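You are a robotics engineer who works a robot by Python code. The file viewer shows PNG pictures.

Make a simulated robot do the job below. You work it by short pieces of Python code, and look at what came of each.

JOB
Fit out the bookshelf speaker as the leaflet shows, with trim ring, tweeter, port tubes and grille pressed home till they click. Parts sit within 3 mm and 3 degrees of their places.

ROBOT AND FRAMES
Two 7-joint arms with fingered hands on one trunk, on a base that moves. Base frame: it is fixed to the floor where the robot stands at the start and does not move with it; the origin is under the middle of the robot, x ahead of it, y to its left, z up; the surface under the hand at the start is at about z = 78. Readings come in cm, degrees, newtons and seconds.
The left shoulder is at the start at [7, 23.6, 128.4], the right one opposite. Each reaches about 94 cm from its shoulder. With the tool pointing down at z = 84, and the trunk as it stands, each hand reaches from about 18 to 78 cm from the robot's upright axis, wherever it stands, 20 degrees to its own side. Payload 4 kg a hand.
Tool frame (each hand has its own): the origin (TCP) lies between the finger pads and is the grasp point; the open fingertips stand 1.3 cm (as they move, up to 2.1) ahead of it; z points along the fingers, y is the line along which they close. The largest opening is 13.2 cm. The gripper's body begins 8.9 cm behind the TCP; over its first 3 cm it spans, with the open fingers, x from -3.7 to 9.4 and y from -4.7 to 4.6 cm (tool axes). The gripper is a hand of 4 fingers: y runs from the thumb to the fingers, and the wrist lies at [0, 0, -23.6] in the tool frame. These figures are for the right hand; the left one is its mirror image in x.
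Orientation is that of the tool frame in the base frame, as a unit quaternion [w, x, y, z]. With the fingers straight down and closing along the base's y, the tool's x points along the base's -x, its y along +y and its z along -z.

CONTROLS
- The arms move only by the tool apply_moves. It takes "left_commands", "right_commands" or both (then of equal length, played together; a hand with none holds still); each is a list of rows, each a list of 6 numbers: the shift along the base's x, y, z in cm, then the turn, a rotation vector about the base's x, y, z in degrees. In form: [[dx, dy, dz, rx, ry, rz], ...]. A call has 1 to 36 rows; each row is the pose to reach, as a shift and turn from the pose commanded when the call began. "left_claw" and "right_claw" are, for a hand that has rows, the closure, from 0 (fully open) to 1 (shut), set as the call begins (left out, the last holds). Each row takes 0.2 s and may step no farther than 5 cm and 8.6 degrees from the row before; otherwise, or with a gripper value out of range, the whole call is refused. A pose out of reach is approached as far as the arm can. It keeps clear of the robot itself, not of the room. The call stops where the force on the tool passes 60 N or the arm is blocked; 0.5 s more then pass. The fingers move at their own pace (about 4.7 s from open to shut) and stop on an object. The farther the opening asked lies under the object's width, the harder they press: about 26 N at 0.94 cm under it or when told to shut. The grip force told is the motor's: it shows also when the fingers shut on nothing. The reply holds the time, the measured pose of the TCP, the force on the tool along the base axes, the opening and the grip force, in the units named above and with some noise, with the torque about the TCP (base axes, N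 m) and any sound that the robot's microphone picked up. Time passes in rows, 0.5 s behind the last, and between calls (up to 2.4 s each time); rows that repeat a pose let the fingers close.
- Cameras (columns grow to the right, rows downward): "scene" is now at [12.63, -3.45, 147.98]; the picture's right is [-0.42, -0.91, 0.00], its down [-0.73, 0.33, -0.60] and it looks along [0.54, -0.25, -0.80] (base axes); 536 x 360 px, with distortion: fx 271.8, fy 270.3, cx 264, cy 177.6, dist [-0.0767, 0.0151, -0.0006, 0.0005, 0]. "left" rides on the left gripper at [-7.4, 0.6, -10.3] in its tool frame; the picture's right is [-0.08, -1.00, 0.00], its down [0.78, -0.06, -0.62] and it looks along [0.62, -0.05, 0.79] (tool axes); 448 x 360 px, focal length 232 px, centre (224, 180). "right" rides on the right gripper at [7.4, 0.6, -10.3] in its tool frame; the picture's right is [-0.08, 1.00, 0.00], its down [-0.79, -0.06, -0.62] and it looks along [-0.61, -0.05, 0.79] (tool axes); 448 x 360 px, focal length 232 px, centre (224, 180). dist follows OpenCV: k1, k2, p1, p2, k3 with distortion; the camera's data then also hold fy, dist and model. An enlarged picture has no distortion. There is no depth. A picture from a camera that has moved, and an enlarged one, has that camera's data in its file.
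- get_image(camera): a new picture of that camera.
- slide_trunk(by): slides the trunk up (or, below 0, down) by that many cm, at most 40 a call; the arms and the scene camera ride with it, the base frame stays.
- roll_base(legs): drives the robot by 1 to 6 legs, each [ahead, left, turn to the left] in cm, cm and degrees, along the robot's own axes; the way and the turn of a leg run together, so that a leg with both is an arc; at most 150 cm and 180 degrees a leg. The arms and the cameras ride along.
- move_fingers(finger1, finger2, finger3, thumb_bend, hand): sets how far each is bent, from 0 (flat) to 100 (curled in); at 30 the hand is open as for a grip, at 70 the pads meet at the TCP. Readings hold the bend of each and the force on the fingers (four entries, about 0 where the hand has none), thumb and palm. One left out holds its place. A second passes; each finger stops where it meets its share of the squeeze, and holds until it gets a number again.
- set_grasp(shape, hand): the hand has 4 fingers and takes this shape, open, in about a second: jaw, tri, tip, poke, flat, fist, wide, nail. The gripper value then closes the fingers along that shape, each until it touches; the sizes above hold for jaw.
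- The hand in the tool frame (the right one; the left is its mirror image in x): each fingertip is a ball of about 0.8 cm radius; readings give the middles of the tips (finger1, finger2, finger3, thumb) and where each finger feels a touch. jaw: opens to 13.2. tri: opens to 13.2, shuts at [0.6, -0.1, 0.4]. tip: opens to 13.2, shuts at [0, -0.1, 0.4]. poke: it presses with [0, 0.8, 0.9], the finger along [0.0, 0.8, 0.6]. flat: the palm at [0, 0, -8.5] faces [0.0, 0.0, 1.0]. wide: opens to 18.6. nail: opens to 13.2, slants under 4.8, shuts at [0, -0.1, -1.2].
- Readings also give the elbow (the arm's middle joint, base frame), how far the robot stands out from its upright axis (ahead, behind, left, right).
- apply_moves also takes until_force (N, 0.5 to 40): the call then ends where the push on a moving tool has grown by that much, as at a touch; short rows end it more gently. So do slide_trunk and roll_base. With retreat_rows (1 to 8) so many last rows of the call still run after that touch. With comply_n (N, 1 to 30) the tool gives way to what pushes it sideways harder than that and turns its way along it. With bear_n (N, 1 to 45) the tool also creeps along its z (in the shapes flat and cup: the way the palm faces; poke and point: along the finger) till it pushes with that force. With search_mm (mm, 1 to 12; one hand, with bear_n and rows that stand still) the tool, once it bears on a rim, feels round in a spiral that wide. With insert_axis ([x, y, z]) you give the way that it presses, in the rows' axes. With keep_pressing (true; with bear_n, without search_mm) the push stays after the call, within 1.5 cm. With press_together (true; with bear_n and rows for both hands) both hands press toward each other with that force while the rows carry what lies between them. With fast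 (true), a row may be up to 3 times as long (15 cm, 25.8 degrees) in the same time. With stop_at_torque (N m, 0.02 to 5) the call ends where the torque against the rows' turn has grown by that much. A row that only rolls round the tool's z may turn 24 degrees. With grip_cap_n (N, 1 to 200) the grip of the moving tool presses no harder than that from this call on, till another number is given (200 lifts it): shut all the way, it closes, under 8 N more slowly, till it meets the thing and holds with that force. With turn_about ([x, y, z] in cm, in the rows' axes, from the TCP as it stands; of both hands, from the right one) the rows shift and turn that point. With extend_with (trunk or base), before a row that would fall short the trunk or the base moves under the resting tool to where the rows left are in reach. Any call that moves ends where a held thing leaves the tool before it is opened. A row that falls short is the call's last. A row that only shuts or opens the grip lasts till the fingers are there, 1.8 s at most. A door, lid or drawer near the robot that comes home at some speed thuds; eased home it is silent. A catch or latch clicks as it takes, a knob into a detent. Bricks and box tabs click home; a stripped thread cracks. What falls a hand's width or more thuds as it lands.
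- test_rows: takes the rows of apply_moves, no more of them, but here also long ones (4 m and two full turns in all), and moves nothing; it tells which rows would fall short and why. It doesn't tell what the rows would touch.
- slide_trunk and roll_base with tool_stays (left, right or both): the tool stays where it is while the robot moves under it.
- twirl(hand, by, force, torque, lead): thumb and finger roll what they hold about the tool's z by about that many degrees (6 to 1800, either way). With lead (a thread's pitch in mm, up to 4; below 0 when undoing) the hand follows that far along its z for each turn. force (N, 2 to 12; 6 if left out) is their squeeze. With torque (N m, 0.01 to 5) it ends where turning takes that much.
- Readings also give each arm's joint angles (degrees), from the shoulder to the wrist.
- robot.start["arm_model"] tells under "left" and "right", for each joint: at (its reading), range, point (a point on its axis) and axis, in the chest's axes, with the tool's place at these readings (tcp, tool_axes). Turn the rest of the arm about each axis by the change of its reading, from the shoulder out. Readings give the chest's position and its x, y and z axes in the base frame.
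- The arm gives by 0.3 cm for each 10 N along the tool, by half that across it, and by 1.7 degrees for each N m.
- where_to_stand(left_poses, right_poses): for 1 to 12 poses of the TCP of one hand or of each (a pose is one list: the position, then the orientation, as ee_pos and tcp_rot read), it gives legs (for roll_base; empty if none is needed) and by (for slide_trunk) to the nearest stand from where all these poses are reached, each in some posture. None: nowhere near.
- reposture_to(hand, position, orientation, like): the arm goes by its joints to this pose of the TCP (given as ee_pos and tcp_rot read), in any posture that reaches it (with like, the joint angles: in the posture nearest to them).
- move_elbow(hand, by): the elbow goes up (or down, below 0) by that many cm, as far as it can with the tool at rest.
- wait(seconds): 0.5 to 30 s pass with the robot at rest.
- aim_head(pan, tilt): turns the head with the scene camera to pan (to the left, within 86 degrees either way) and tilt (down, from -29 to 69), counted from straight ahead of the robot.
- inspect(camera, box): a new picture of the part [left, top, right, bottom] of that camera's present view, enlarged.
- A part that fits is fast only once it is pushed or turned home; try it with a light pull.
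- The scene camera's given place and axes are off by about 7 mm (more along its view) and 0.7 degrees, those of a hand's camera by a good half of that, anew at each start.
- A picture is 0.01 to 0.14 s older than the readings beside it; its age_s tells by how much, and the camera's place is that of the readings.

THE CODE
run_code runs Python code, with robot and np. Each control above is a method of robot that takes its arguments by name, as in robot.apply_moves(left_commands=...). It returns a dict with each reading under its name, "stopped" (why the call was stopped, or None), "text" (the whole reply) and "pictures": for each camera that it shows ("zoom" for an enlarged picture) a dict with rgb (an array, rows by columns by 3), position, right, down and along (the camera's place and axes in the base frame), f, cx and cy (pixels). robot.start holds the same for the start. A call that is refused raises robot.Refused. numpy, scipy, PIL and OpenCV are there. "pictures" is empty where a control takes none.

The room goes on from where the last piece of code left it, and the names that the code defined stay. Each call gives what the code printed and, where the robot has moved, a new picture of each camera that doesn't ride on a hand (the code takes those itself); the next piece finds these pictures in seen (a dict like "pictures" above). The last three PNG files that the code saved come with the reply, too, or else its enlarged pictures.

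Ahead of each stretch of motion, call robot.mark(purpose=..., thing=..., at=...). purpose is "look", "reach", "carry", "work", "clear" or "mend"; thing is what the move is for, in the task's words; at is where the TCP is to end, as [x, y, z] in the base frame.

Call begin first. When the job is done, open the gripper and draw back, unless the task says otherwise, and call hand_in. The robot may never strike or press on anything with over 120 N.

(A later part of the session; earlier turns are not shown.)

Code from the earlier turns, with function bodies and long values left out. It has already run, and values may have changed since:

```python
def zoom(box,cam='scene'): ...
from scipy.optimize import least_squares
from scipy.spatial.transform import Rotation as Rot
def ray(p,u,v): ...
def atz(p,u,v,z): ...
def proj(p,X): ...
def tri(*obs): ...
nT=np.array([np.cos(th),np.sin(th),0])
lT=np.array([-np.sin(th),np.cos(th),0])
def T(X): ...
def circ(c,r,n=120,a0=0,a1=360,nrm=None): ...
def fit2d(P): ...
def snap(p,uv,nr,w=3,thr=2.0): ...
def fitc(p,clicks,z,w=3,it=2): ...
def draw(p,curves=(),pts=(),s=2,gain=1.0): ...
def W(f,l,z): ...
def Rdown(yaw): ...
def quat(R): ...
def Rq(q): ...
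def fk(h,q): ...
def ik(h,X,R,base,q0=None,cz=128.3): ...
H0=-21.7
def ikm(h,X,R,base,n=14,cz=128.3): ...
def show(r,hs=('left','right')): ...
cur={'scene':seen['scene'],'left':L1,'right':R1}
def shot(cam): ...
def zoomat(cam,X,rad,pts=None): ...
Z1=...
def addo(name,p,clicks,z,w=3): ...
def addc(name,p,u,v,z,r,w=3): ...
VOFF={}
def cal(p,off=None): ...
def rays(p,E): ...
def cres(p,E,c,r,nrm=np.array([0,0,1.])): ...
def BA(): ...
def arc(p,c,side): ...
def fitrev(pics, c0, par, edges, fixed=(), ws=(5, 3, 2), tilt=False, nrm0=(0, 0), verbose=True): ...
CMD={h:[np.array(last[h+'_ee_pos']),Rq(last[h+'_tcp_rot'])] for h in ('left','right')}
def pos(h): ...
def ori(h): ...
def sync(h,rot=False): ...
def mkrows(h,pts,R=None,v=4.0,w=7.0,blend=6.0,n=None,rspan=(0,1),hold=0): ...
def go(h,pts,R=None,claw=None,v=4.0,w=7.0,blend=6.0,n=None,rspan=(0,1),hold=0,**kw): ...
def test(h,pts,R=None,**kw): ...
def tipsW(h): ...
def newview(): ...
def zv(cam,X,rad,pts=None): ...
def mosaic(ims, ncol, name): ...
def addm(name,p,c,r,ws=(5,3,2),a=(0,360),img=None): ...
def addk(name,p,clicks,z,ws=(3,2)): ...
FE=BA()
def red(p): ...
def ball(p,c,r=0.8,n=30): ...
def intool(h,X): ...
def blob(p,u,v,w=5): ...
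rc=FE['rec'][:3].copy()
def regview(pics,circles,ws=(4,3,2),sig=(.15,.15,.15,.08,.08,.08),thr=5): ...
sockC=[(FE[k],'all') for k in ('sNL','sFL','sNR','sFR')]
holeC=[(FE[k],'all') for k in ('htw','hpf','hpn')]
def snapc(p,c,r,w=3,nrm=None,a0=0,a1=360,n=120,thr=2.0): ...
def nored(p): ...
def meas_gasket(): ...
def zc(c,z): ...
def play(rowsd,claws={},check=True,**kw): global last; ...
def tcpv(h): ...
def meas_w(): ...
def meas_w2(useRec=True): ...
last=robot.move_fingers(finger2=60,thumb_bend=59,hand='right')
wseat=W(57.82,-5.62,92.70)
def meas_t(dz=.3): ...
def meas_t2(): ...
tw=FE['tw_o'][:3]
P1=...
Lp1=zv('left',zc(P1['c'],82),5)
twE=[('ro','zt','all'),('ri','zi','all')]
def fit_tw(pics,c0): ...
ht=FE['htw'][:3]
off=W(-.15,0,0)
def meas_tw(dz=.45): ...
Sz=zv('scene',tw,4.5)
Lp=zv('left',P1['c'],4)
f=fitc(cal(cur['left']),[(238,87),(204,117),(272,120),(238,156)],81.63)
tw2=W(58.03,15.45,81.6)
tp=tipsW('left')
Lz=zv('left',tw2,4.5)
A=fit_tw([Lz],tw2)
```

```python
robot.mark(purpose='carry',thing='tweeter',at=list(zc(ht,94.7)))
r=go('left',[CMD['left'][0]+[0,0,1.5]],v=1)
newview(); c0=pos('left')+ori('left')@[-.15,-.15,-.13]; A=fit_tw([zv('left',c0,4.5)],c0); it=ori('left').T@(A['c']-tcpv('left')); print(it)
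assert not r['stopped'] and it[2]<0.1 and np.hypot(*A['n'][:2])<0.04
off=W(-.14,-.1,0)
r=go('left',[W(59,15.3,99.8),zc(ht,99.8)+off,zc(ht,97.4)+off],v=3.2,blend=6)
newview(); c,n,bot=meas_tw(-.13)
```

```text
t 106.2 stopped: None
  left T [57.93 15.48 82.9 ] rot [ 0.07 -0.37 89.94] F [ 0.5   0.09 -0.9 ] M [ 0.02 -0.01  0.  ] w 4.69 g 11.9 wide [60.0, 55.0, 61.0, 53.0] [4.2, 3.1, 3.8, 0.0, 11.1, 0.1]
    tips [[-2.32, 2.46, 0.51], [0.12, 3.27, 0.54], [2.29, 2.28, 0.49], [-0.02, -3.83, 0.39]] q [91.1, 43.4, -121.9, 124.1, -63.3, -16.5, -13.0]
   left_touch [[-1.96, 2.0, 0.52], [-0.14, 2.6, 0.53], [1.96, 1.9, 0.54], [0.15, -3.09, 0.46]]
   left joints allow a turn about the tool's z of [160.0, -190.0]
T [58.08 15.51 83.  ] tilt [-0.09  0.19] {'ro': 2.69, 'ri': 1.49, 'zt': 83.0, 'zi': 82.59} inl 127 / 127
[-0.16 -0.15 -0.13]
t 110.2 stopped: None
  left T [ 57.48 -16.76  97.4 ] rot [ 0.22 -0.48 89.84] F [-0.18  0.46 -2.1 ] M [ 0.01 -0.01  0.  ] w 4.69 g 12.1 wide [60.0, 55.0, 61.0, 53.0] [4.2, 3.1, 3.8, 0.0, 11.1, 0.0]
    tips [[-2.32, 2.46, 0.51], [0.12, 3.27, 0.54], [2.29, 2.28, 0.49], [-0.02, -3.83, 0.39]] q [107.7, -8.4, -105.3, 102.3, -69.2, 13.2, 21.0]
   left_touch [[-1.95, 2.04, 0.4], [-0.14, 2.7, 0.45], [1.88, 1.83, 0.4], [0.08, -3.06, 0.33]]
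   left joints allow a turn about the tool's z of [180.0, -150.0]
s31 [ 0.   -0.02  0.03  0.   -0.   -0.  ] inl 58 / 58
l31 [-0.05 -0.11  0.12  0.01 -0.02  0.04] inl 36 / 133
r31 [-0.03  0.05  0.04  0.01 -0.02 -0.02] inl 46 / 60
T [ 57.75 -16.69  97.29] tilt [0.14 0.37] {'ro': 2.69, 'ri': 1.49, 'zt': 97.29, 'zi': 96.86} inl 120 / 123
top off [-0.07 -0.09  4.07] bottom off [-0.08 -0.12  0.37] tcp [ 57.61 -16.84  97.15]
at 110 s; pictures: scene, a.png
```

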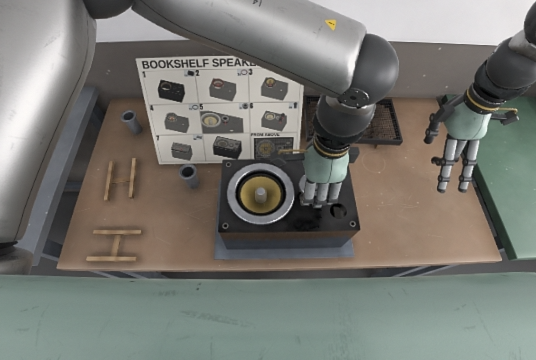

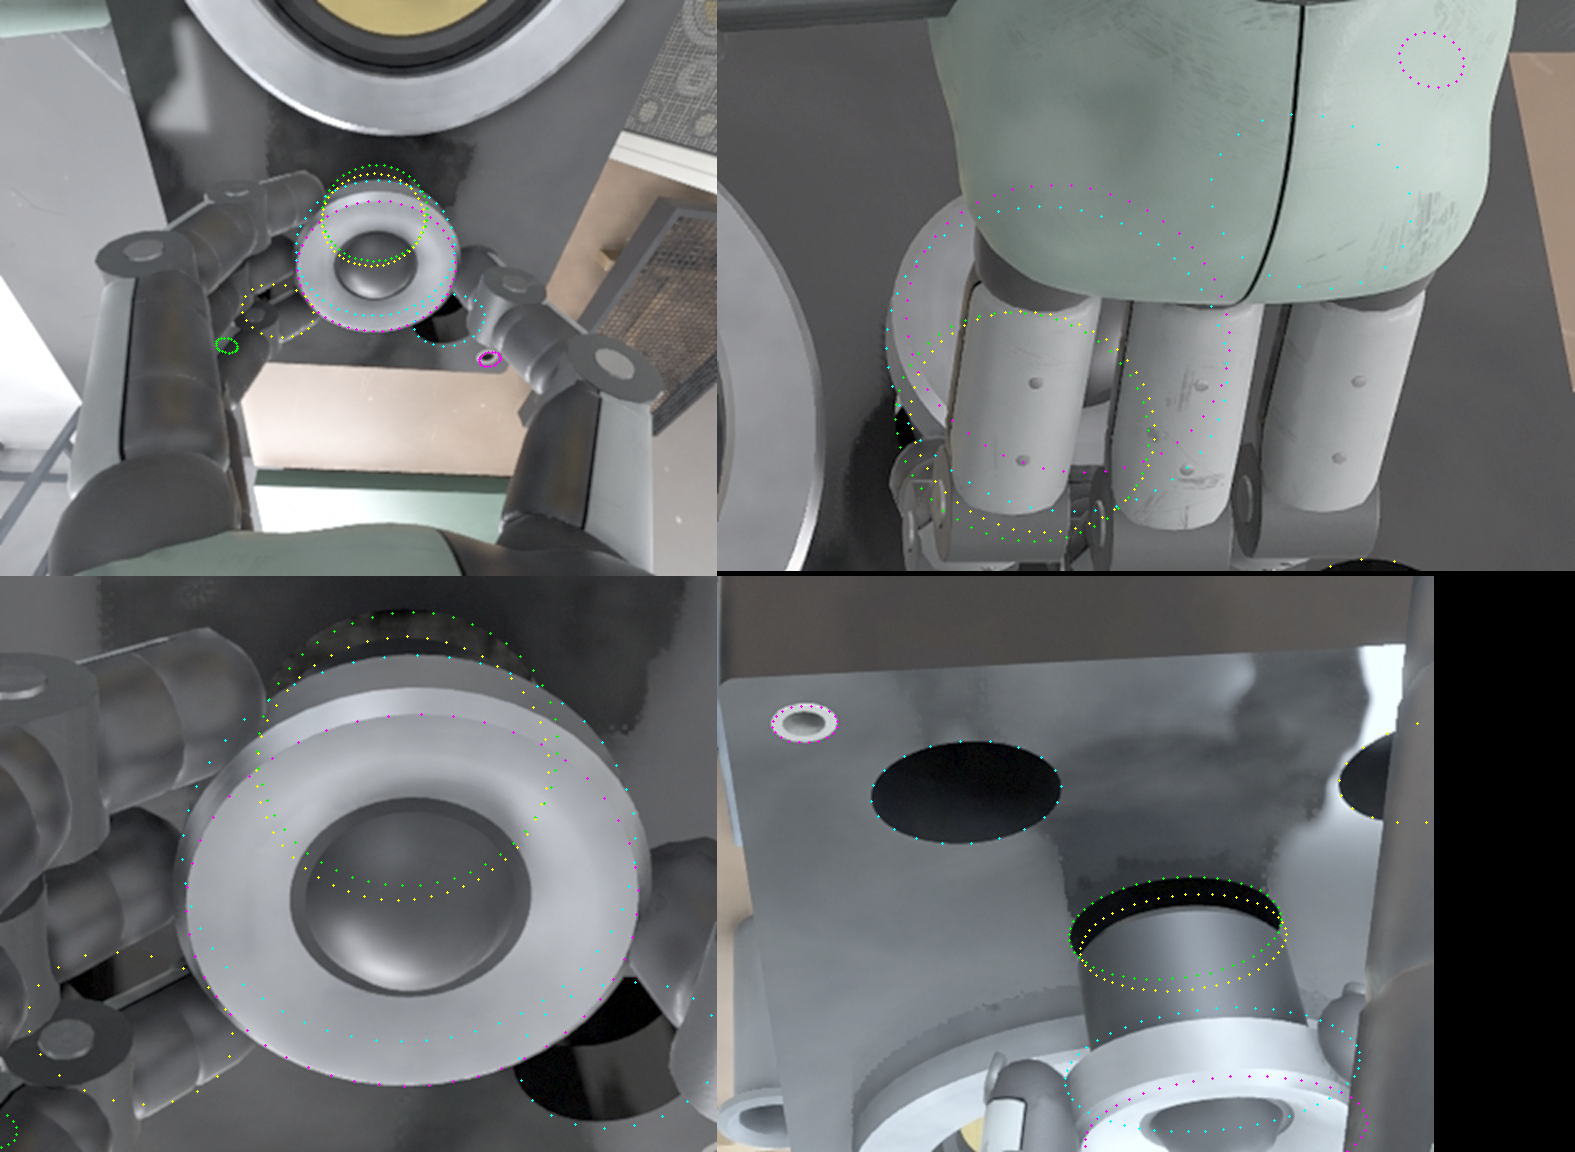

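```python
trimC=[(np.r_[W(57.81,-5.62,94.01),7.38],'all'),(np.r_[W(57.81,-5.62,94.01),5.6],'all'),(np.r_[wseat,4.5],'all')]
def meas_tw(dz=-.13):
    c0=pos('left')+ori('left')@[-.16,-.15,dz]
    Lz=zv('left',c0,4); Lh=zv('left',W(63.5,-24,93.2),3); Lw=zoom([100,0,400,241],'left'); Lw.update(cam='left',view=Lz['view'])
    Rh=zv('right',W(60,-20,94),7); Rz=zv('right',c0-[0,0,2],4)
    for v in (Lz,Rh): VOFF.pop(v['view'],0)
    regview([Lh,Lw],[sockC[3]]+trimC,ws=(6,4,3,2),thr=12); regview([Rh],[holeC[1],sockC[3]],ws=(8,5,3,2))
    c0=tcpv('left')+ori('left')@[-.16,-.15,dz]
    A=fit_tw([Lz],c0); c,n=A['c'],A['n']; bot=c-3.65*n
    print('top off',T(c-ht),'bottom off',T(bot-ht),'tcp',T(tcpv('left')))
    mosaic([draw(cal(p),[circ(ht,2.245,50),circ(c,2.69,50,nrm=n),circ(c-1.13*n,2.89,50,nrm=n),circ(bot,2.15,50,nrm=n)]+[circ(cc[:3],cc[3],40) for cc,_ in sockC+holeC[1:]+trimC],s=1.33,gain=1.5) for p in (Lw,Lz,Rz)],3,'a.png'); return c,n,bot
c,n,bot=meas_tw()
```

```text
l31 [ 0.06 -0.02 -0.07 -0.02 -0.04  0.09] inl 120 / 120
r31 [-0.03  0.05  0.04  0.   -0.02 -0.02] inl 44 / 60
T [ 57.85 -16.65  97.5 ] tilt [0.12 0.38] {'ro': 2.69, 'ri': 1.49, 'zt': 97.5, 'zi': 97.07} inl 121 / 124
top off [ 0.03 -0.05  4.28] bottom off [ 0.02 -0.08  0.63] tcp [ 57.72 -16.79  97.36]
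at 110 s; pictures: a.png
```

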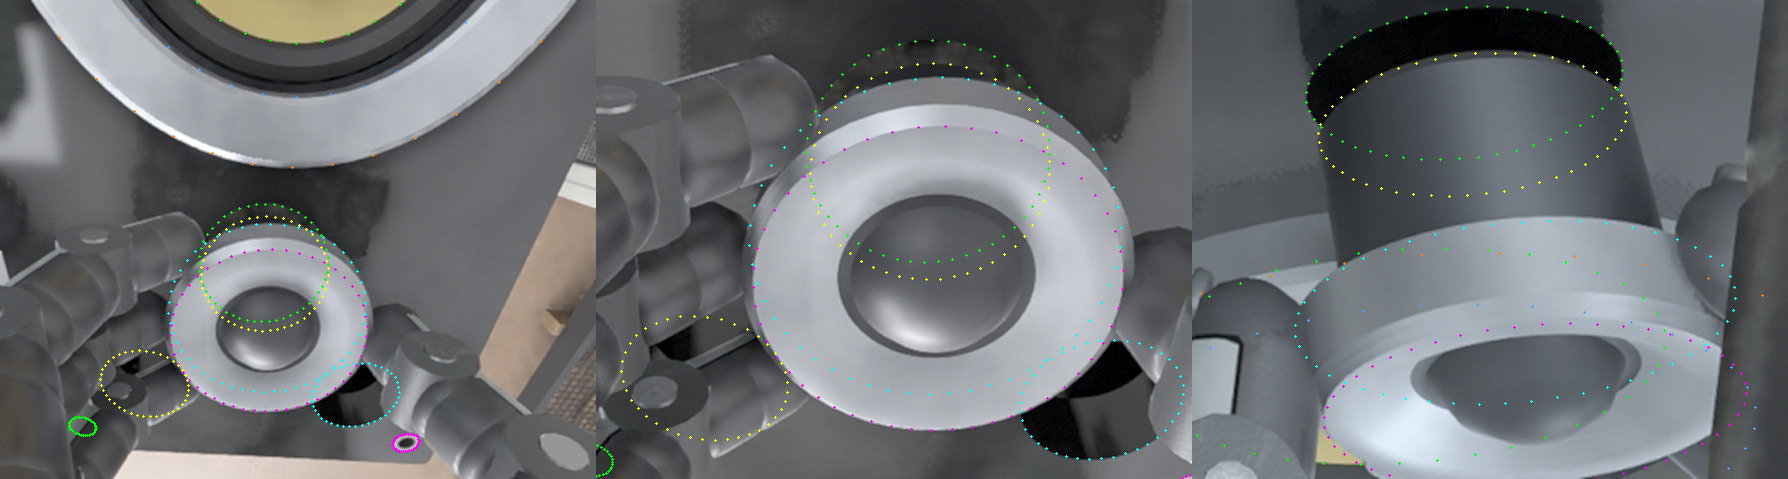

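```python
d=W(-.02,.07,0)
rows=[list(d+[0,0,-z])+[0,0,0] for z in (.25,.5,.7,.9,1.2,1.6,2.0,2.3,2.5,2.65,2.78,2.9,3.0)]
r=play({'left':rows},until_force=4.0)
newview(); c,n,bot=meas_tw()
```

```text
t 113.0 stopped: stopped in row 12 (left hand): the force on the tool changed by as much as was asked; the commanded pose now lies on the row's line, as far along as the tool got
  left T [ 57.65 -16.63  94.91] rot [ 0.17 -0.23 89.68] F [ 0.74 -0.24 -0.4 ] M [-0.02  0.08 -0.05] w 4.7 g 12.2 wide [60.0, 55.0, 61.0, 53.0] [4.3, 2.9, 5.2, 0.0, 11.3, 0.0]
    tips [[-2.32, 2.46, 0.51], [0.12, 3.27, 0.54], [2.29, 2.28, 0.49], [-0.02, -3.83, 0.39]] q [105.1, -8.9, -107.6, 101.5, -67.8, 10.5, 20.4]
   left_touch [[-1.93, 2.09, 0.49], [-0.1, 2.65, 0.61], [2.04, 1.96, 0.78], [0.08, -3.11, 0.42]]
   left joints allow a turn about the tool's z of [170.0, -150.0]
   stopped in row 12 (left hand) the force on the tool changed by as much as was asked; the commanded pose now lies on the row's line, as far along as the tool got
l32 [ 0.11 -0.02 -0.05 -0.02 -0.02  0.06] inl 111 / 111
r32 [ 0.01  0.03  0.03  0.01 -0.01 -0.02] inl 45 / 60
T [ 57.89 -16.55  95.03] tilt [0.3  0.68] {'ro': 2.69, 'ri': 1.49, 'zt': 95.03, 'zi': 94.6} inl 123 / 125
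top off [0.07 0.05 1.81] bottom off [ 0.05  0.   -1.84] tcp [ 57.73 -16.72  94.9 ]
at 113 s; pictures: scene, a.png
```

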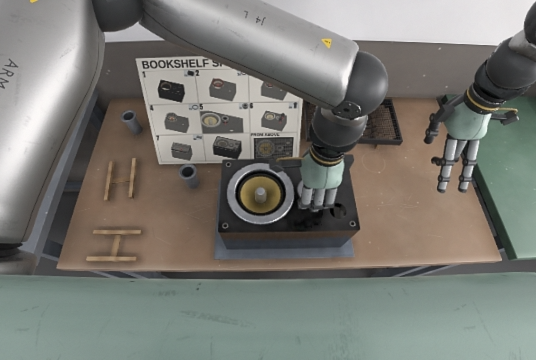

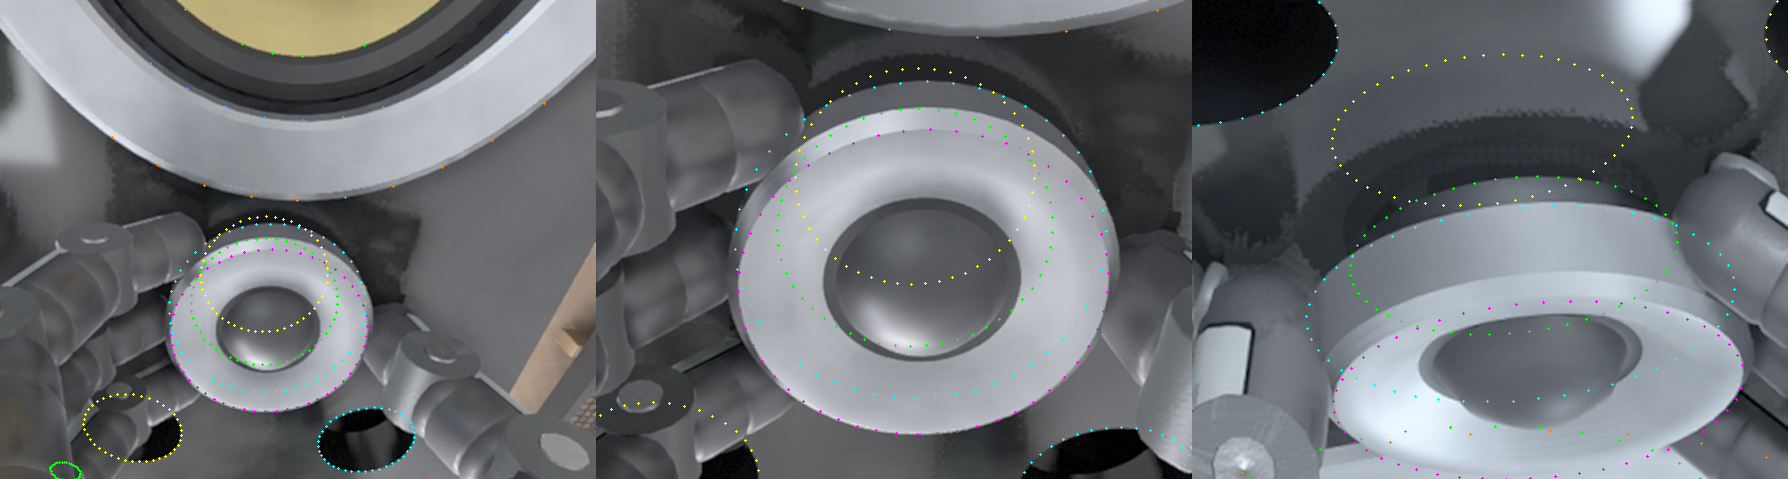

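```python
robot.mark(purpose='work',thing='tweeter',at=list(zc(ht,95.9)))
CMD['left'][0]=tcpv('left'); d=ht-CMD['left'][0]; d[2]=0
play({'left':[[0]*6,[0]*6,[0]*6,[0,0,.3,0,0,0],list(d*.5+[0,0,1.1])+[0,0,0],list(d+[0,0,1.75])+[0,0,0]]},{'left':0.62})
newview(); c,n,bot=meas_tw(2.2)
assert c[2]<94.75
play({'left':[[0]*6]},{'left':0.865},grip_cap_n=200)
newview(); c,n,bot=meas_tw(2.2); print([T(t-ht) for t in tipsW('left')])
```

```text
t 115.6 stopped: None
  left T [ 57.69 -16.58  96.43] rot [ 0.05 -0.25 89.68] F [-0.46  0.35  0.  ] M [-0.01  0.02 -0.02] w 7.19 g 0.0 wide [48.0, 49.0, 48.0, 48.0] [0.0, 0.0, 0.0, 0.1, 0.0, 0.1]
    tips [[-2.35, 4.23, 0.62], [-0.03, 4.32, 0.54], [2.33, 4.52, 0.48], [0.01, -4.46, 0.34]] q [106.6, -8.3, -106.0, 102.2, -68.9, 12.0, 20.6]
   left joints allow a turn about the tool's z of [180.0, -150.0]
l33 [ 0.23 -0.02  0.06 -0.01 -0.06  0.14] inl 127 / 127
r33 [ 0.    0.03  0.03  0.01 -0.01 -0.02] inl 45 / 60
T [ 57.93 -16.26  94.82] tilt [5.34 2.41] {'ro': 2.69, 'ri': 1.49, 'zt': 94.82, 'zi': 94.44} inl 84 / 96
top off [0.12 0.34 1.59] bottom off [-0.22  0.18 -2.04] tcp [ 57.8  -16.65  96.49]
Traceback (most recent call last):
  File "code54", line 6, in <module>
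    assert c[2]<94.75
           ^^^^^^^^^^
AssertionError
at 116 s; pictures: scene, a.png
```

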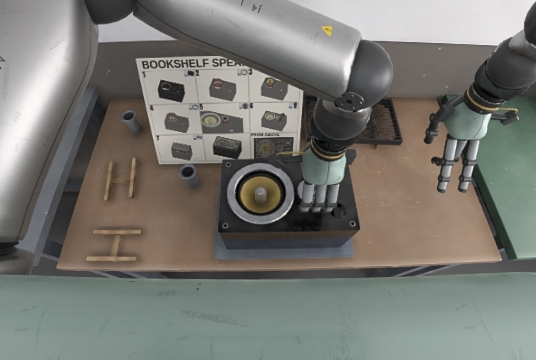

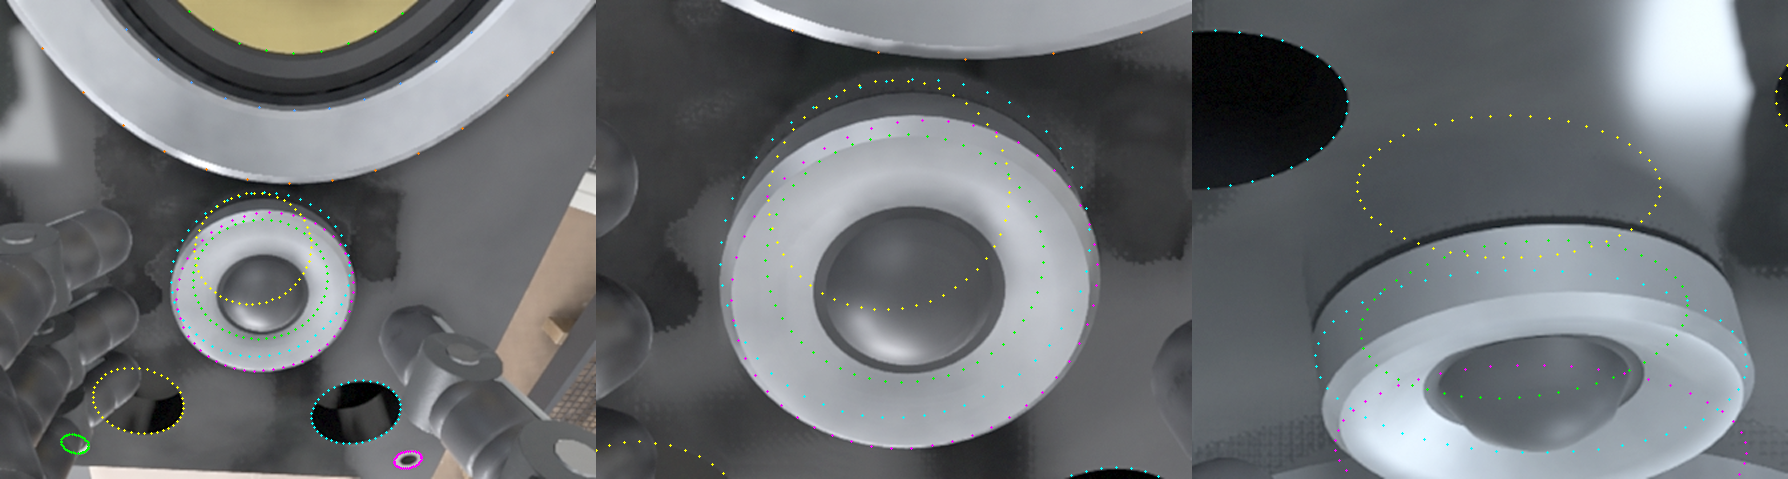

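```python
def meas_tw2(z=94.42):
    c0=zc(ht,z); Lz=zv('left',c0,4); Rh=zv('right',W(60,-20,94),7); Rz=zv('right',c0,4.2)
    Lh=zv('left',W(63.5,-24,93.2),3); Lw=zoom([100,0,400,241],'left'); Lw.update(cam='left',view=Lz['view'])
    regview([Lh,Lw],[sockC[3]]+trimC,ws=(6,4,3,2),thr=12); regview([Rh],[holeC[1],sockC[3]],ws=(8,5,3,2))
    A=fitrev([Lz,Rz],c0,dict(ro=2.88,ri=1.49,zt=z-.21,zi=z-.43,zb=z-1.13),[('ro','zt','near'),('ri','zi','all',[0]),('ro','zb','near')],fixed=('ri',),ws=(5,3,2),tilt=True)
    print('gap',A['P']['zb']-ht[2]); mosaic(A['ims'],2,'a.png'); return A
A=meas_tw2()
play({'left':[[0]*6]},{'left':0.865},grip_cap_n=200)
newview(); A=meas_tw2(); print([T(t-ht) for t in tipsW('left')],T(tcpv('left')-ht))
```

```text
l33 [ 0.23 -0.02  0.06 -0.01 -0.06  0.14] inl 127 / 127
r33 [ 0.    0.03  0.03  0.01 -0.01 -0.02] inl 45 / 60
T [ 57.87 -16.58  94.25] tilt [-0.14 -0.11] {'ro': 2.9, 'ri': 1.49, 'zt': 94.25, 'zi': 94.06, 'zb': 93.35} inl 305 / 307
gap 0.1227354502921969
t 117.5 stopped: None
  left T [ 57.71 -16.6   96.44] rot [ 0.07 -0.38 89.84] F [0.37 0.15 0.8 ] M [ 0.01  0.   -0.02] w 2.61 g 0.0 wide [63.0, 63.0, 63.0, 62.0] [0.1, 0.0, 0.1, 0.0, 0.1, 0.0]
    tips [[-2.38, 2.01, 0.49], [-0.02, 2.03, 0.49], [2.21, 1.89, 0.55], [-0.06, -2.12, 0.28]] q [106.6, -8.3, -106.0, 102.1, -69.0, 12.0, 20.6]
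   left_mean force [0.0, -0.03, 0.09]
   right_mean force [-0.22, 0.21, -0.03]
   left joints allow a turn about the tool's z of [180.0, -150.0]
l34 [ 0.24 -0.02  0.06 -0.   -0.05  0.12] inl 113 / 118
r34 [ 0.01  0.03  0.04  0.01 -0.01 -0.02] inl 47 / 60
T [ 57.87 -16.59  94.26] tilt [-0.08 -0.15] {'ro': 2.9, 'ri': 1.49, 'zt': 94.26, 'zi': 94.06, 'zb': 93.35} inl 276 / 281
gap 0.1267897730549521
[array([-2.11,  2.39,  2.73]), array([-2.14,  0.03,  2.72]), array([-2.  , -2.2 ,  2.65]), array([2.01, 0.06, 2.94])] [ 0.03 -0.05  3.27]
at 117 s; pictures: scene, a.png
```

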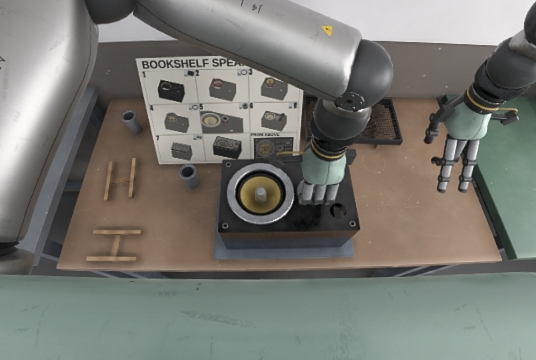

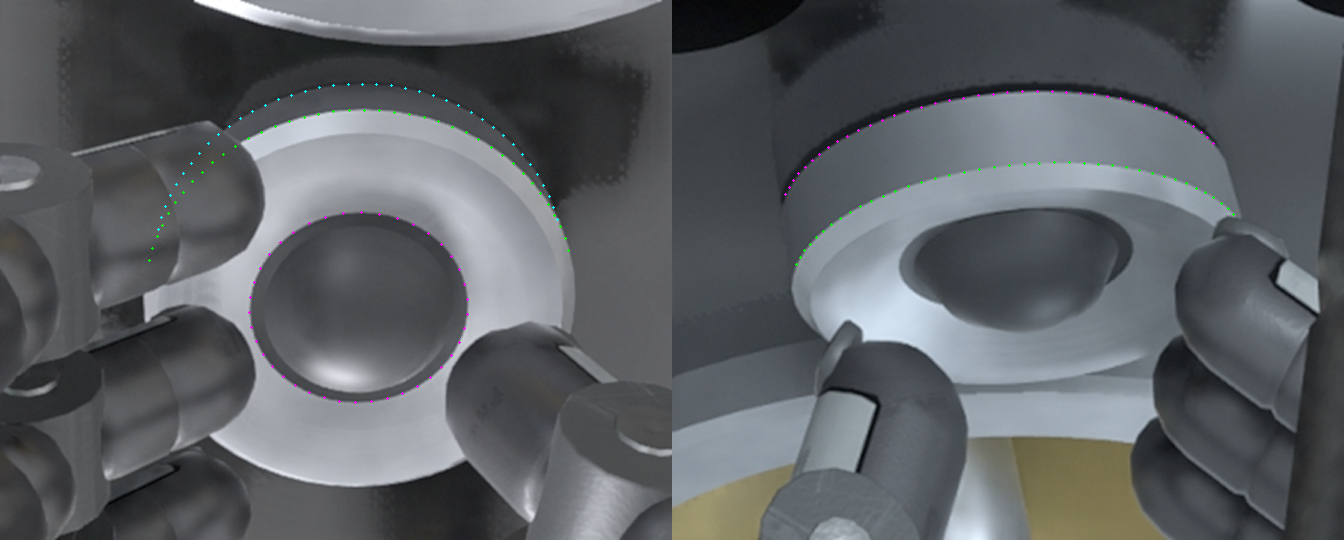

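```python
rows=[list(W(.04,0,-z))+[0,0,0] for z in [.3]+list(np.arange(.5,2.2,.15))]
r=play({'left':rows},until_force=24.0)
newview(); A=meas_tw2(94.35)
```

```text
t 120.2 stopped: stopped in row 11 (left hand): the force on the tool changed by as much as was asked; the commanded pose now lies on the row's line, as far along as the tool got
  left T [ 57.78 -16.67  96.04] rot [ 0.02 -0.12 89.78] F [-1.19  0.28  5.2 ] M [-0.04  0.12 -0.04] w 2.45 g 0.0 wide [63.0, 62.0, 63.0, 63.0] [0.0, 5.6, 0.1, 0.0, 0.0, 0.0]
    tips [[-2.38, 2.01, 0.49], [0.0, 2.17, 0.57], [2.21, 1.89, 0.55], [0.02, -2.36, 0.39]] q [106.0, -8.2, -106.3, 101.8, -68.7, 11.5, 20.2]
   left_touch [None, [0.1, 2.0, 1.55], None, None]
   left joints allow a turn about the tool's z of [180.0, -150.0]
   heard snap
   stopped in row 11 (left hand) the force on the tool changed by as much as was asked; the commanded pose now lies on the row's line, as far along as the tool got
l35 [ 0.19 -0.    0.02 -0.02 -0.04  0.09] inl 111 / 117
r35 [-0.01  0.02  0.03  0.01 -0.02 -0.02] inl 45 / 60
T [ 57.83 -16.59  94.14] tilt [-0.14 -0.23] {'ro': 2.9, 'ri': 1.49, 'zt': 94.14, 'zi': 93.96, 'zb': 93.24} inl 269 / 276
gap 0.014120235806004189
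at 120 s; pictures: scene, a.png
```

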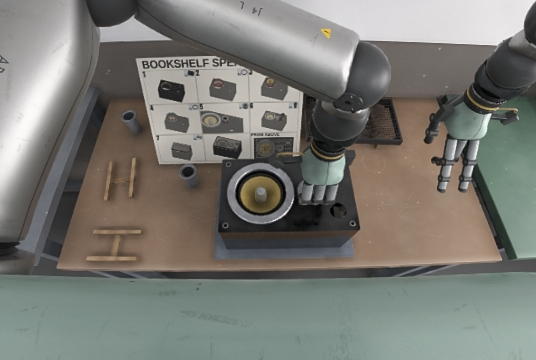

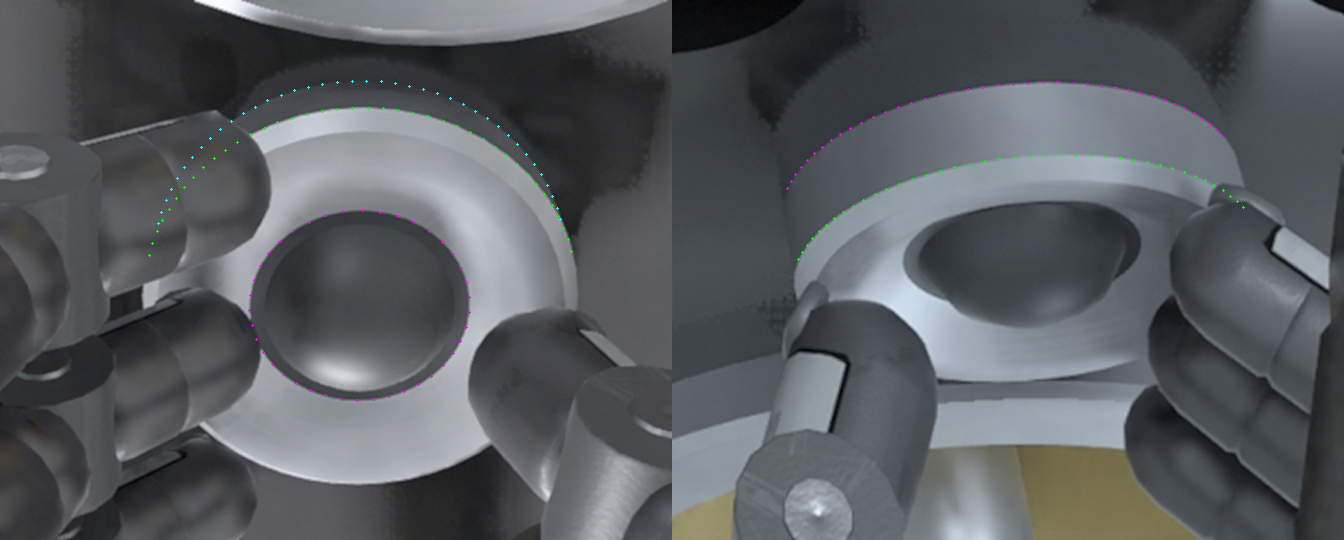

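```python
twseat=A['c'].copy()
p1c=P1['c']
robot.mark(purpose='reach',thing='port tube',at=list(zc(p1c,83.9)))
CMD['left'][0]=tcpv('left')
goff=W(-.15,-.07,0)
go('left',[CMD['left'][0]+[0,0,3],W(67,13,99),zc(p1c,88.5)+goff],Rdown(H0+90),claw=0.645,blend=6)
newview(); Lz=zv('left',p1c-[0,0,1.5],4)
regview([Lz],[(np.r_[p1c,2.4],'far')],ws=(8,5,3,2)); print(T(tcpv('left')),T(CMD['left'][0]))
mosaic([draw(cal(cur['left'])),draw(cal(Lz),[circ(p1c,2.4,60),circ(p1c-[0,0,.3],2.4,60),circ(zc(p1c,78.1),1.77,40)],gain=1.4)],2,'a.png')
```

```text
t 123.2 stopped: None
  left T [67.63 13.72 88.17] rot [ 0.17 -0.23 89.78] F [ 0.31 -1.06 -0.8 ] M [ 0.02 -0.    0.  ] w 6.58 g 0.0 wide [50.0, 50.0, 50.0, 50.0] [0.0, 0.0, 0.0, 0.1, 0.0, 0.0]
    tips [[-2.31, 4.08, 0.49], [-0.01, 4.13, 0.54], [2.29, 4.08, 0.48], [0.04, -4.31, 0.47]] q [102.2, 35.6, -123.5, 111.0, -62.0, -0.2, -17.3]
   left joints allow a turn about the tool's z of [160.0, -190.0]
l36 [ 0.04  0.12 -0.01 -0.01  0.    0.  ] inl 48 / 48
[67.76 13.65 88.28] [67.94 13.66 88.5 ]
at 123 s; pictures: scene, a.png
```

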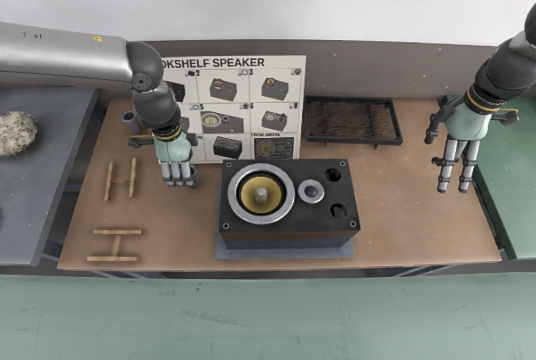

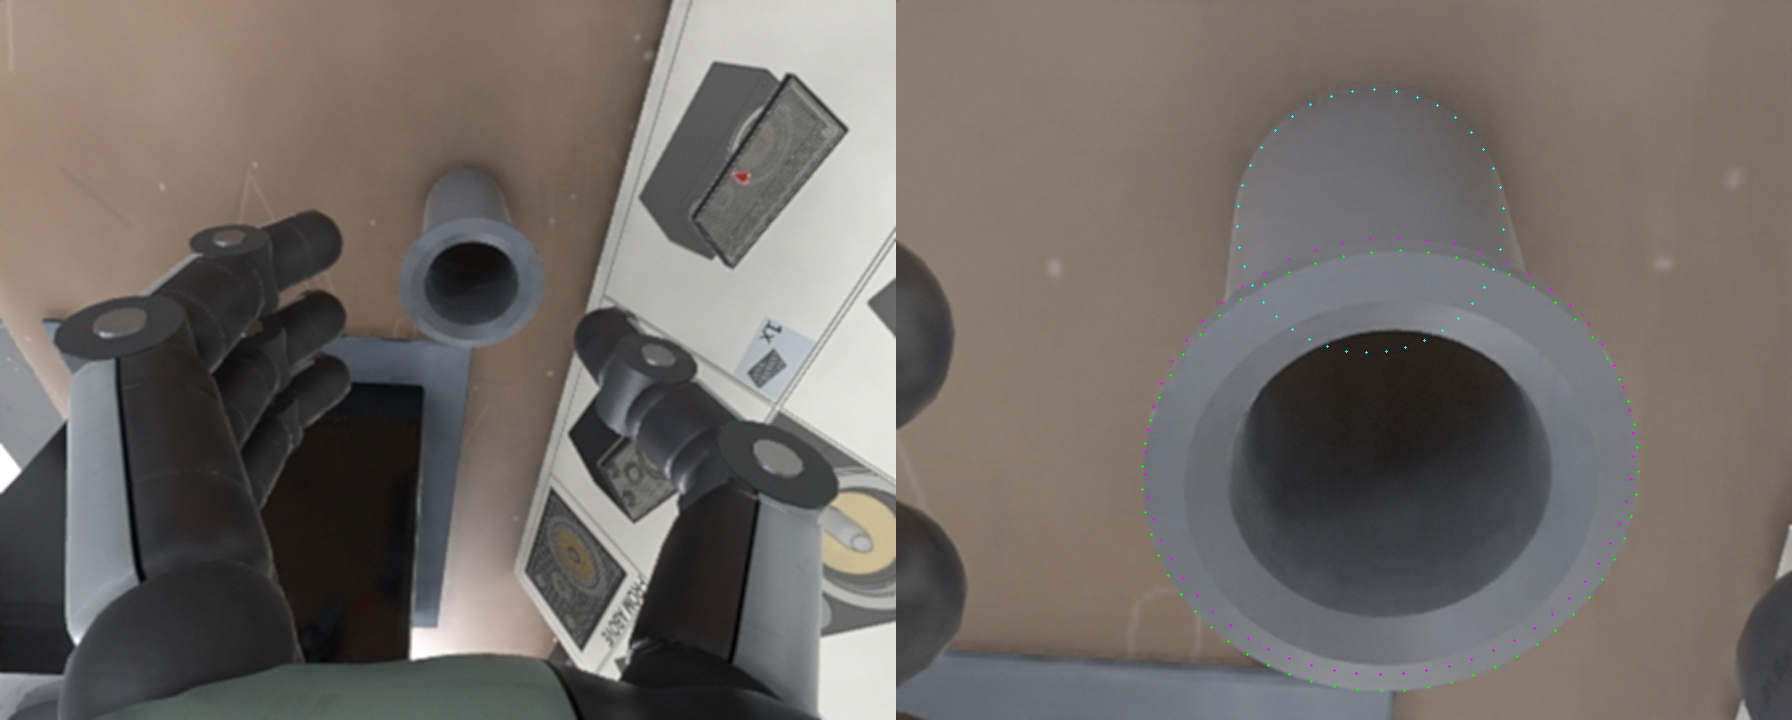

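```python
PP=fitrev([Lz,Lp1,Z1['port1']],p1c,dict(ro=2.4,zt=85.22,zb=84.92,rm=1.98,ri=1.58,zi=84.8,rb=1.78,z0=78.05),[('ro','zt','far'),('ro','zb','near'),('rm','zt','all',[0]),('ri','zi','near',[0]),('rb','z0','near',[0,1])],ws=(5,3,2))
CMD['left'][0]=tcpv('left')
go('left',[zc(p1c,83.85)+goff],v=2)
r=play({'left':[[0]*6]*2},{'left':1.0},grip_cap_n=10)
newview()
def fit_p(pics,c0,n0=(0,0),ws=(8,5,3,2)):
    P=PP['P']; pics=[cal(p) for p in pics]; x=np.r_[c0,n0]
    ed=[(P['ro'],0,'far',[0]),(P['ro'],P['zb']-P['zt'],'near',[0,1]),(P['ri'],P['zi']-P['zt'],'near',[0]),(P['rb'],P['z0']-P['zt'],'near',[0,1])]
    def un(x): n=np.array([x[3],x[4],1]); return x[:3],n/np.linalg.norm(n)
    for w in ws:
        c,n=un(x); ob=[]
        for i,p in enumerate(pics):
            for rr,dz,side,idx in ed:
                if i in idx:
                    E=snapc(p,c+dz*n,rr,w,n,*arc(p,c,side),60)
                    if len(E)>3: ob.append((p,E,rr,dz))
        def f(x):
            c,n=un(x); return np.concatenate([cres(p,E,c+dz*n,rr,n) for p,E,rr,dz in ob])
        r=least_squares(f,x,loss='cauchy',f_scale=0.01*w); x=r.x
    c,n=un(x); print('T',T(c),'tilt',np.degrees(T(n)[:2]),'inl',int((abs(r.fun)<.03).sum()),'/',len(r.fun),'in tool',ori('left').T@(c-tcpv('left')))
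    return dict(c=c,n=n,bot=c+(77.92-P['zt'])*n,ims=[draw(p,[circ(c+dz*n,rr,40,*arc(p,c,side),n) for rr,dz,side,idx in ed],s=1.5,gain=1.4) for p in pics])
A=fit_p([zv('left',p1c-[0,0,2.5],5)],p1c)
mosaic([draw(cal(cur['left'])),A['ims'][0]],2,'a.png')
```

```text
T [68.09 13.73 85.31] tilt [0. 0.] {'ro': 2.35, 'zt': 85.31, 'zb': 84.84, 'rm': 1.99, 'ri': 1.57, 'zi': 85.01, 'rb': 1.78, 'z0': 78.03} inl 418 / 453
t 124.7 stopped: None
  left T [67.91 13.85 83.8 ] rot [ 0.17 -0.23 89.78] F [-0.13  0.59 -0.7 ] M [-0.01 -0.02 -0.02] w 6.58 g 0.1 wide [50.0, 50.0, 50.0, 50.0] [0.0, 0.0, 0.0, 0.1, 0.0, 0.0]
    tips [[-2.31, 4.08, 0.49], [-0.01, 4.13, 0.54], [2.29, 4.08, 0.48], [0.04, -4.31, 0.47]] q [96.8, 34.1, -124.9, 106.6, -58.7, -3.4, -19.9]
   left joints allow a turn about the tool's z of [160.0, -200.0]
t 128.0 stopped: None
  left T [67.91 13.86 83.8 ] rot [ 0.17 -0.23 89.94] F [-0.72  0.47 -0.6 ] M [-0.01  0.02  0.05] w 2.25 g 6.3 wide [71.0, 61.0, 70.0, 60.0] [1.1, 2.5, 2.5, 0.0, 5.5, 0.0]
    tips [[-2.32, 0.43, 0.36], [0.04, 2.29, 0.46], [2.33, 0.85, 0.46], [-0.04, -2.57, 0.29]] q [96.8, 34.2, -124.9, 106.7, -58.7, -3.5, -19.8]
   left_mean force [-0.1, -0.11, 0.03]
   left_touch [[-1.68, 0.34, 0.34], [0.12, 1.68, 0.54], [1.71, 0.61, 0.5], [-0.08, -1.91, 0.28]]
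   right_mean force [-0.04, -0.08, 0.0]
   left joints allow a turn about the tool's z of [160.0, -200.0]
T [67.8  13.74 85.36] tilt [-2.47 -0.39] inl 174 / 185 in tool [ 0.04  0.06 -1.44]
at 128 s; pictures: scene, a.png
```

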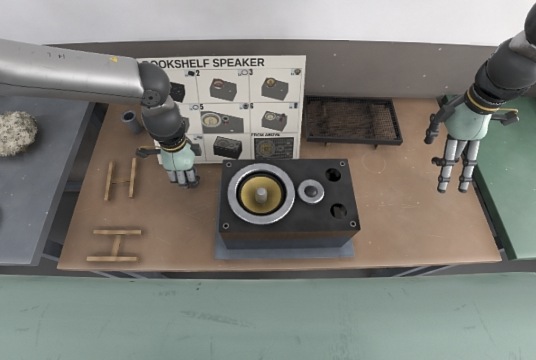

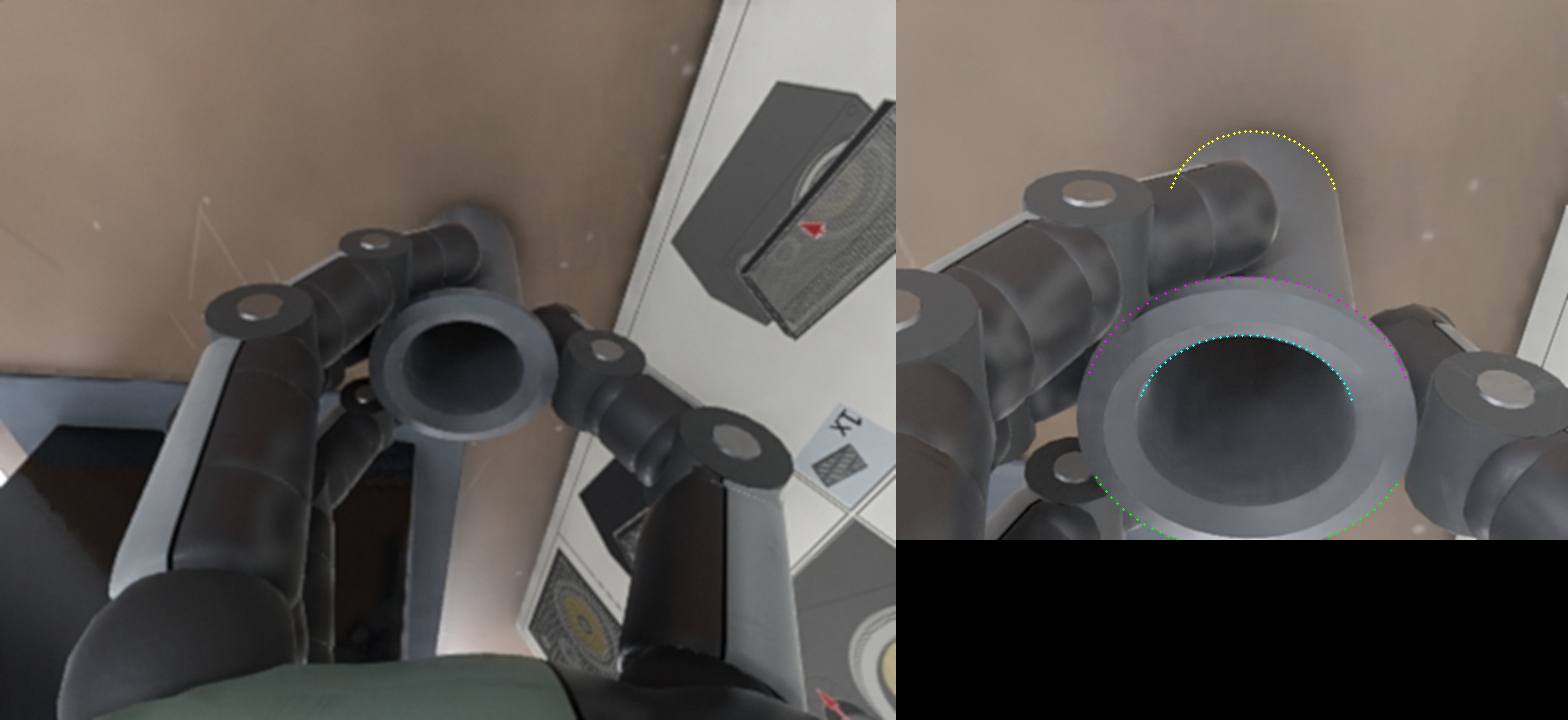

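```python
hf=FE['hpf'][:3]; hn=FE['hpn'][:3]
def upright(R,nt):
    n=R@nt; ax=np.cross(n,[0,0,1.]); return Rot.from_rotvec(ax).as_matrix()@R
nt=ori('left').T@A['n']; bt=ori('left').T@(A['bot']-tcpv('left'))
Rp=upright(Rdown(H0+110),nt); tgt=hf+[0,0,.8]-Rp@bt
robot.mark(purpose='carry',thing='port tube',at=list(zc(hf,95)))
r=go('left',[W(66.5,13.5,102),zc(tgt,102),tgt],Rp,v=3.2,blend=6,rspan=(.1,.9))
newview()
twC=[(np.r_[twseat,2.9],'near'),(np.r_[twseat-[0,0,.18],1.49],'all')]
def meas_p(h,c0=None,n0=None,other=None):
    Rh=zv('right',W(60,-20,94),7); Lh=zv('left',W(57.8,-21,93.2),9.5); Lt=zv('left',twseat,3.5)
    for v in (Lh,Rh): VOFF.pop(v['view'],0)
    regview([Lh,Lt],twC+trimC[:1]+sockC[2:]+other,ws=(8,5,3,2),thr=10); regview([Rh],[sockC[3],(np.r_[h,1.835],'near')],ws=(5,3,2))
    if c0 is None: c0=tcpv('left')+ori('left')@ct; n0=(ori('left')@nt)[:2]
    pts=np.r_[circ(c0,3),circ(c0-[0,0,8],2.3)]
    Lz=zv('left',c0,0,pts); Rz=zv('right',c0,0,pts); Sz=zv('scene',c0,0,pts)
    A=fit_p([Lz,Rz],c0,n0); print('top off',T(A['c']-h),'bottom off',T(A['bot']-h),'tcp',T(tcpv('left')))
    mosaic([draw(cal(p),[circ(h,1.835,50),circ(A['c'],2.35,50,nrm=A['n']),circ(A['bot']+.1*A['n'],1.78,40,nrm=A['n'])]+[circ(cc[:3],cc[3],40) for cc,_ in sockC+twC],s=1.3,gain=1.5) for p in (Lz,Rz,Sz)],3,'a.png'); return A
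ct=np.array([.04,.06,-1.44])
A=meas_p(hf,other=[holeC[2]])
```

```text
t 132.4 stopped: None
  left T [ 62.39 -22.09  99.88] rot [  1.81   1.99 109.82] F [ 0.39 -0.17 -1.  ] M [-0.01  0.01  0.02] w 2.16 g 7.1 wide [71.0, 61.0, 69.0, 60.0] [1.0, 2.6, 2.4, 0.1, 5.4, 0.0]
    tips [[-2.3, 0.53, 0.53], [0.04, 2.29, 0.46], [2.32, 0.95, 0.57], [-0.04, -2.57, 0.29]] q [109.6, -15.4, -106.2, 82.8, -69.7, 23.2, 29.9]
   left_touch [[-1.62, 0.36, 0.47], [0.09, 1.68, 0.46], [1.71, 0.52, 0.66], [-0.02, -1.95, 0.16]]
   left joints allow a turn about the tool's z of [100.0, -150.0]
l38 [ 0.27  0.02  0.15 -0.    0.    0.03] inl 144 / 151
r38 [ 0.01  0.02  0.02  0.01 -0.01 -0.02] inl 47 / 60
T [ 62.52 -22.15 101.38] tilt [-0.07 -0.42] inl 226 / 331 in tool [-0.02  0.09 -1.48]
top off [0.19 0.22 8.16] bottom off [0.2  0.28 0.77] tcp [ 62.55 -22.15  99.9 ]
a.png scaled 0.9629231595916175
at 132 s; pictures: scene, a.png
```

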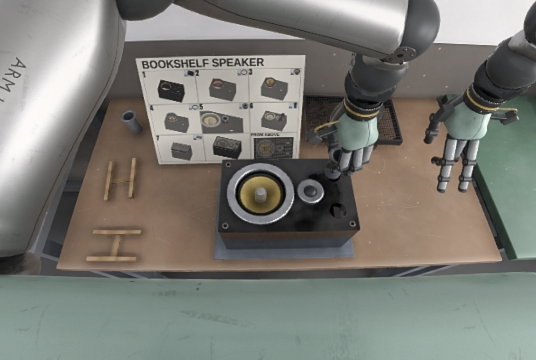

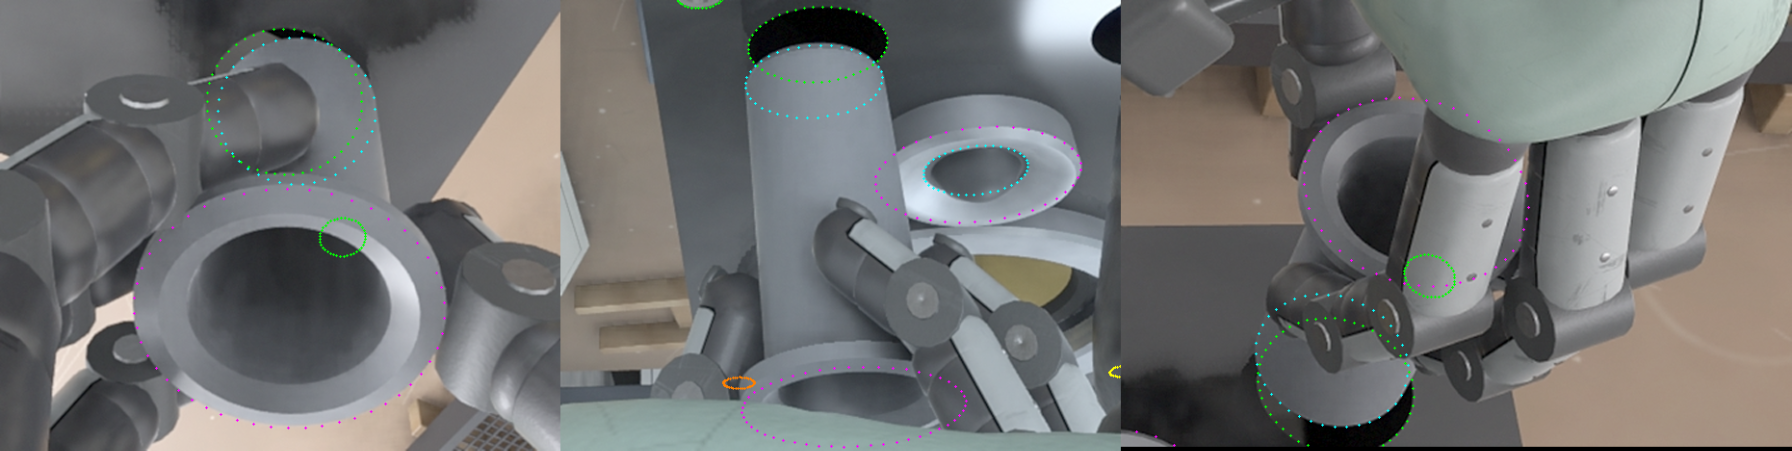

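```python
ct=ori('left').T@(A['c']-tcpv('left')); nt=ori('left').T@A['n']
go('left',[CMD['left'][0]+W(-.19,-.26,-.35)],n=2)
newview(); A=meas_p(hf,other=[holeC[2]]); e=A['bot']-hf; e[2]=0
if np.linalg.norm(e)<0.08:
    rows=[list(-0.7*e+[0,0,-z])+[0,0,0] for z in (.2,.4,.6,.85,1.2,1.6,2.1,2.6,3.1,3.6,4.0,4.2)]
    r=play({'left':rows},until_force=4.0)
    newview(); A=meas_p(hf,other=[holeC[2]])
```

```text
t 133.1 stopped: None
  left T [ 62.29 -22.51  99.66] rot [  1.54   1.94 109.82] F [0.43 0.28 0.8 ] M [-0.01 -0.04 -0.02] w 2.16 g 7.0 wide [71.0, 61.0, 69.0, 60.0] [1.1, 2.6, 2.4, 0.0, 5.5, 0.1]
    tips [[-2.3, 0.53, 0.53], [0.04, 2.29, 0.46], [2.32, 0.95, 0.57], [-0.04, -2.57, 0.29]] q [109.2, -16.0, -106.4, 82.5, -69.5, 22.9, 30.1]
   left_touch [[-1.64, 0.36, 0.54], [0.07, 1.66, 0.52], [1.62, 0.67, 0.57], [-0.02, -1.9, 0.21]]
   left joints allow a turn about the tool's z of [90.0, -150.0]
l39 [ 0.16  0.01 -0.02  0.   -0.    0.02] inl 139 / 146
r39 [ 0.01  0.03  0.03  0.   -0.01 -0.02] inl 48 / 60
T [ 62.33 -22.47 101.04] tilt [-0.09 -0.19] inl 233 / 332 in tool [-0.02  0.13 -1.48]
top off [ 0.   -0.1   7.82] bottom off [ 0.01 -0.07  0.43] tcp [ 62.4  -22.46  99.56]
a.png scaled 0.9629231595916175
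t 135.9 stopped: None
  left T [ 62.22 -22.37  95.46] rot [  1.54   1.94 109.82] F [1.04 0.09 0.5 ] M [-0.01 -0.04  0.03] w 2.15 g 7.2 wide [71.0, 61.0, 69.0, 60.0] [1.0, 3.0, 2.5, 0.0, 6.2, 0.0]
    tips [[-2.3, 0.53, 0.53], [0.04, 2.29, 0.46], [2.32, 0.95, 0.57], [0.03, -2.61, 0.44]] q [105.6, -17.1, -110.2, 82.0, -66.1, 19.8, 30.7]
   left_touch [[-1.65, 0.44, 0.44], [0.01, 1.69, 0.48], [1.67, 0.64, 0.56], [0.0, -1.87, 0.11]]
   left joints allow a turn about the tool's z of [80.0, -150.0]
l40 [ 0.1   0.06  0.   -0.   -0.    0.02] inl 172 / 172
r40 [ 0.01  0.07  0.08 -0.   -0.01 -0.01] inl 49 / 56
T [ 62.24 -22.36  97.03] tilt [ 0.6 -1.9] inl 203 / 234 in tool [-0.07  0.1  -1.56]
top off [-0.09  0.01  3.81] bottom off [-0.17  0.26 -3.57] tcp [ 62.3  -22.41  95.47]
a.png scaled 0.9629231595916175
at 136 s; pictures: scene, a.png
```

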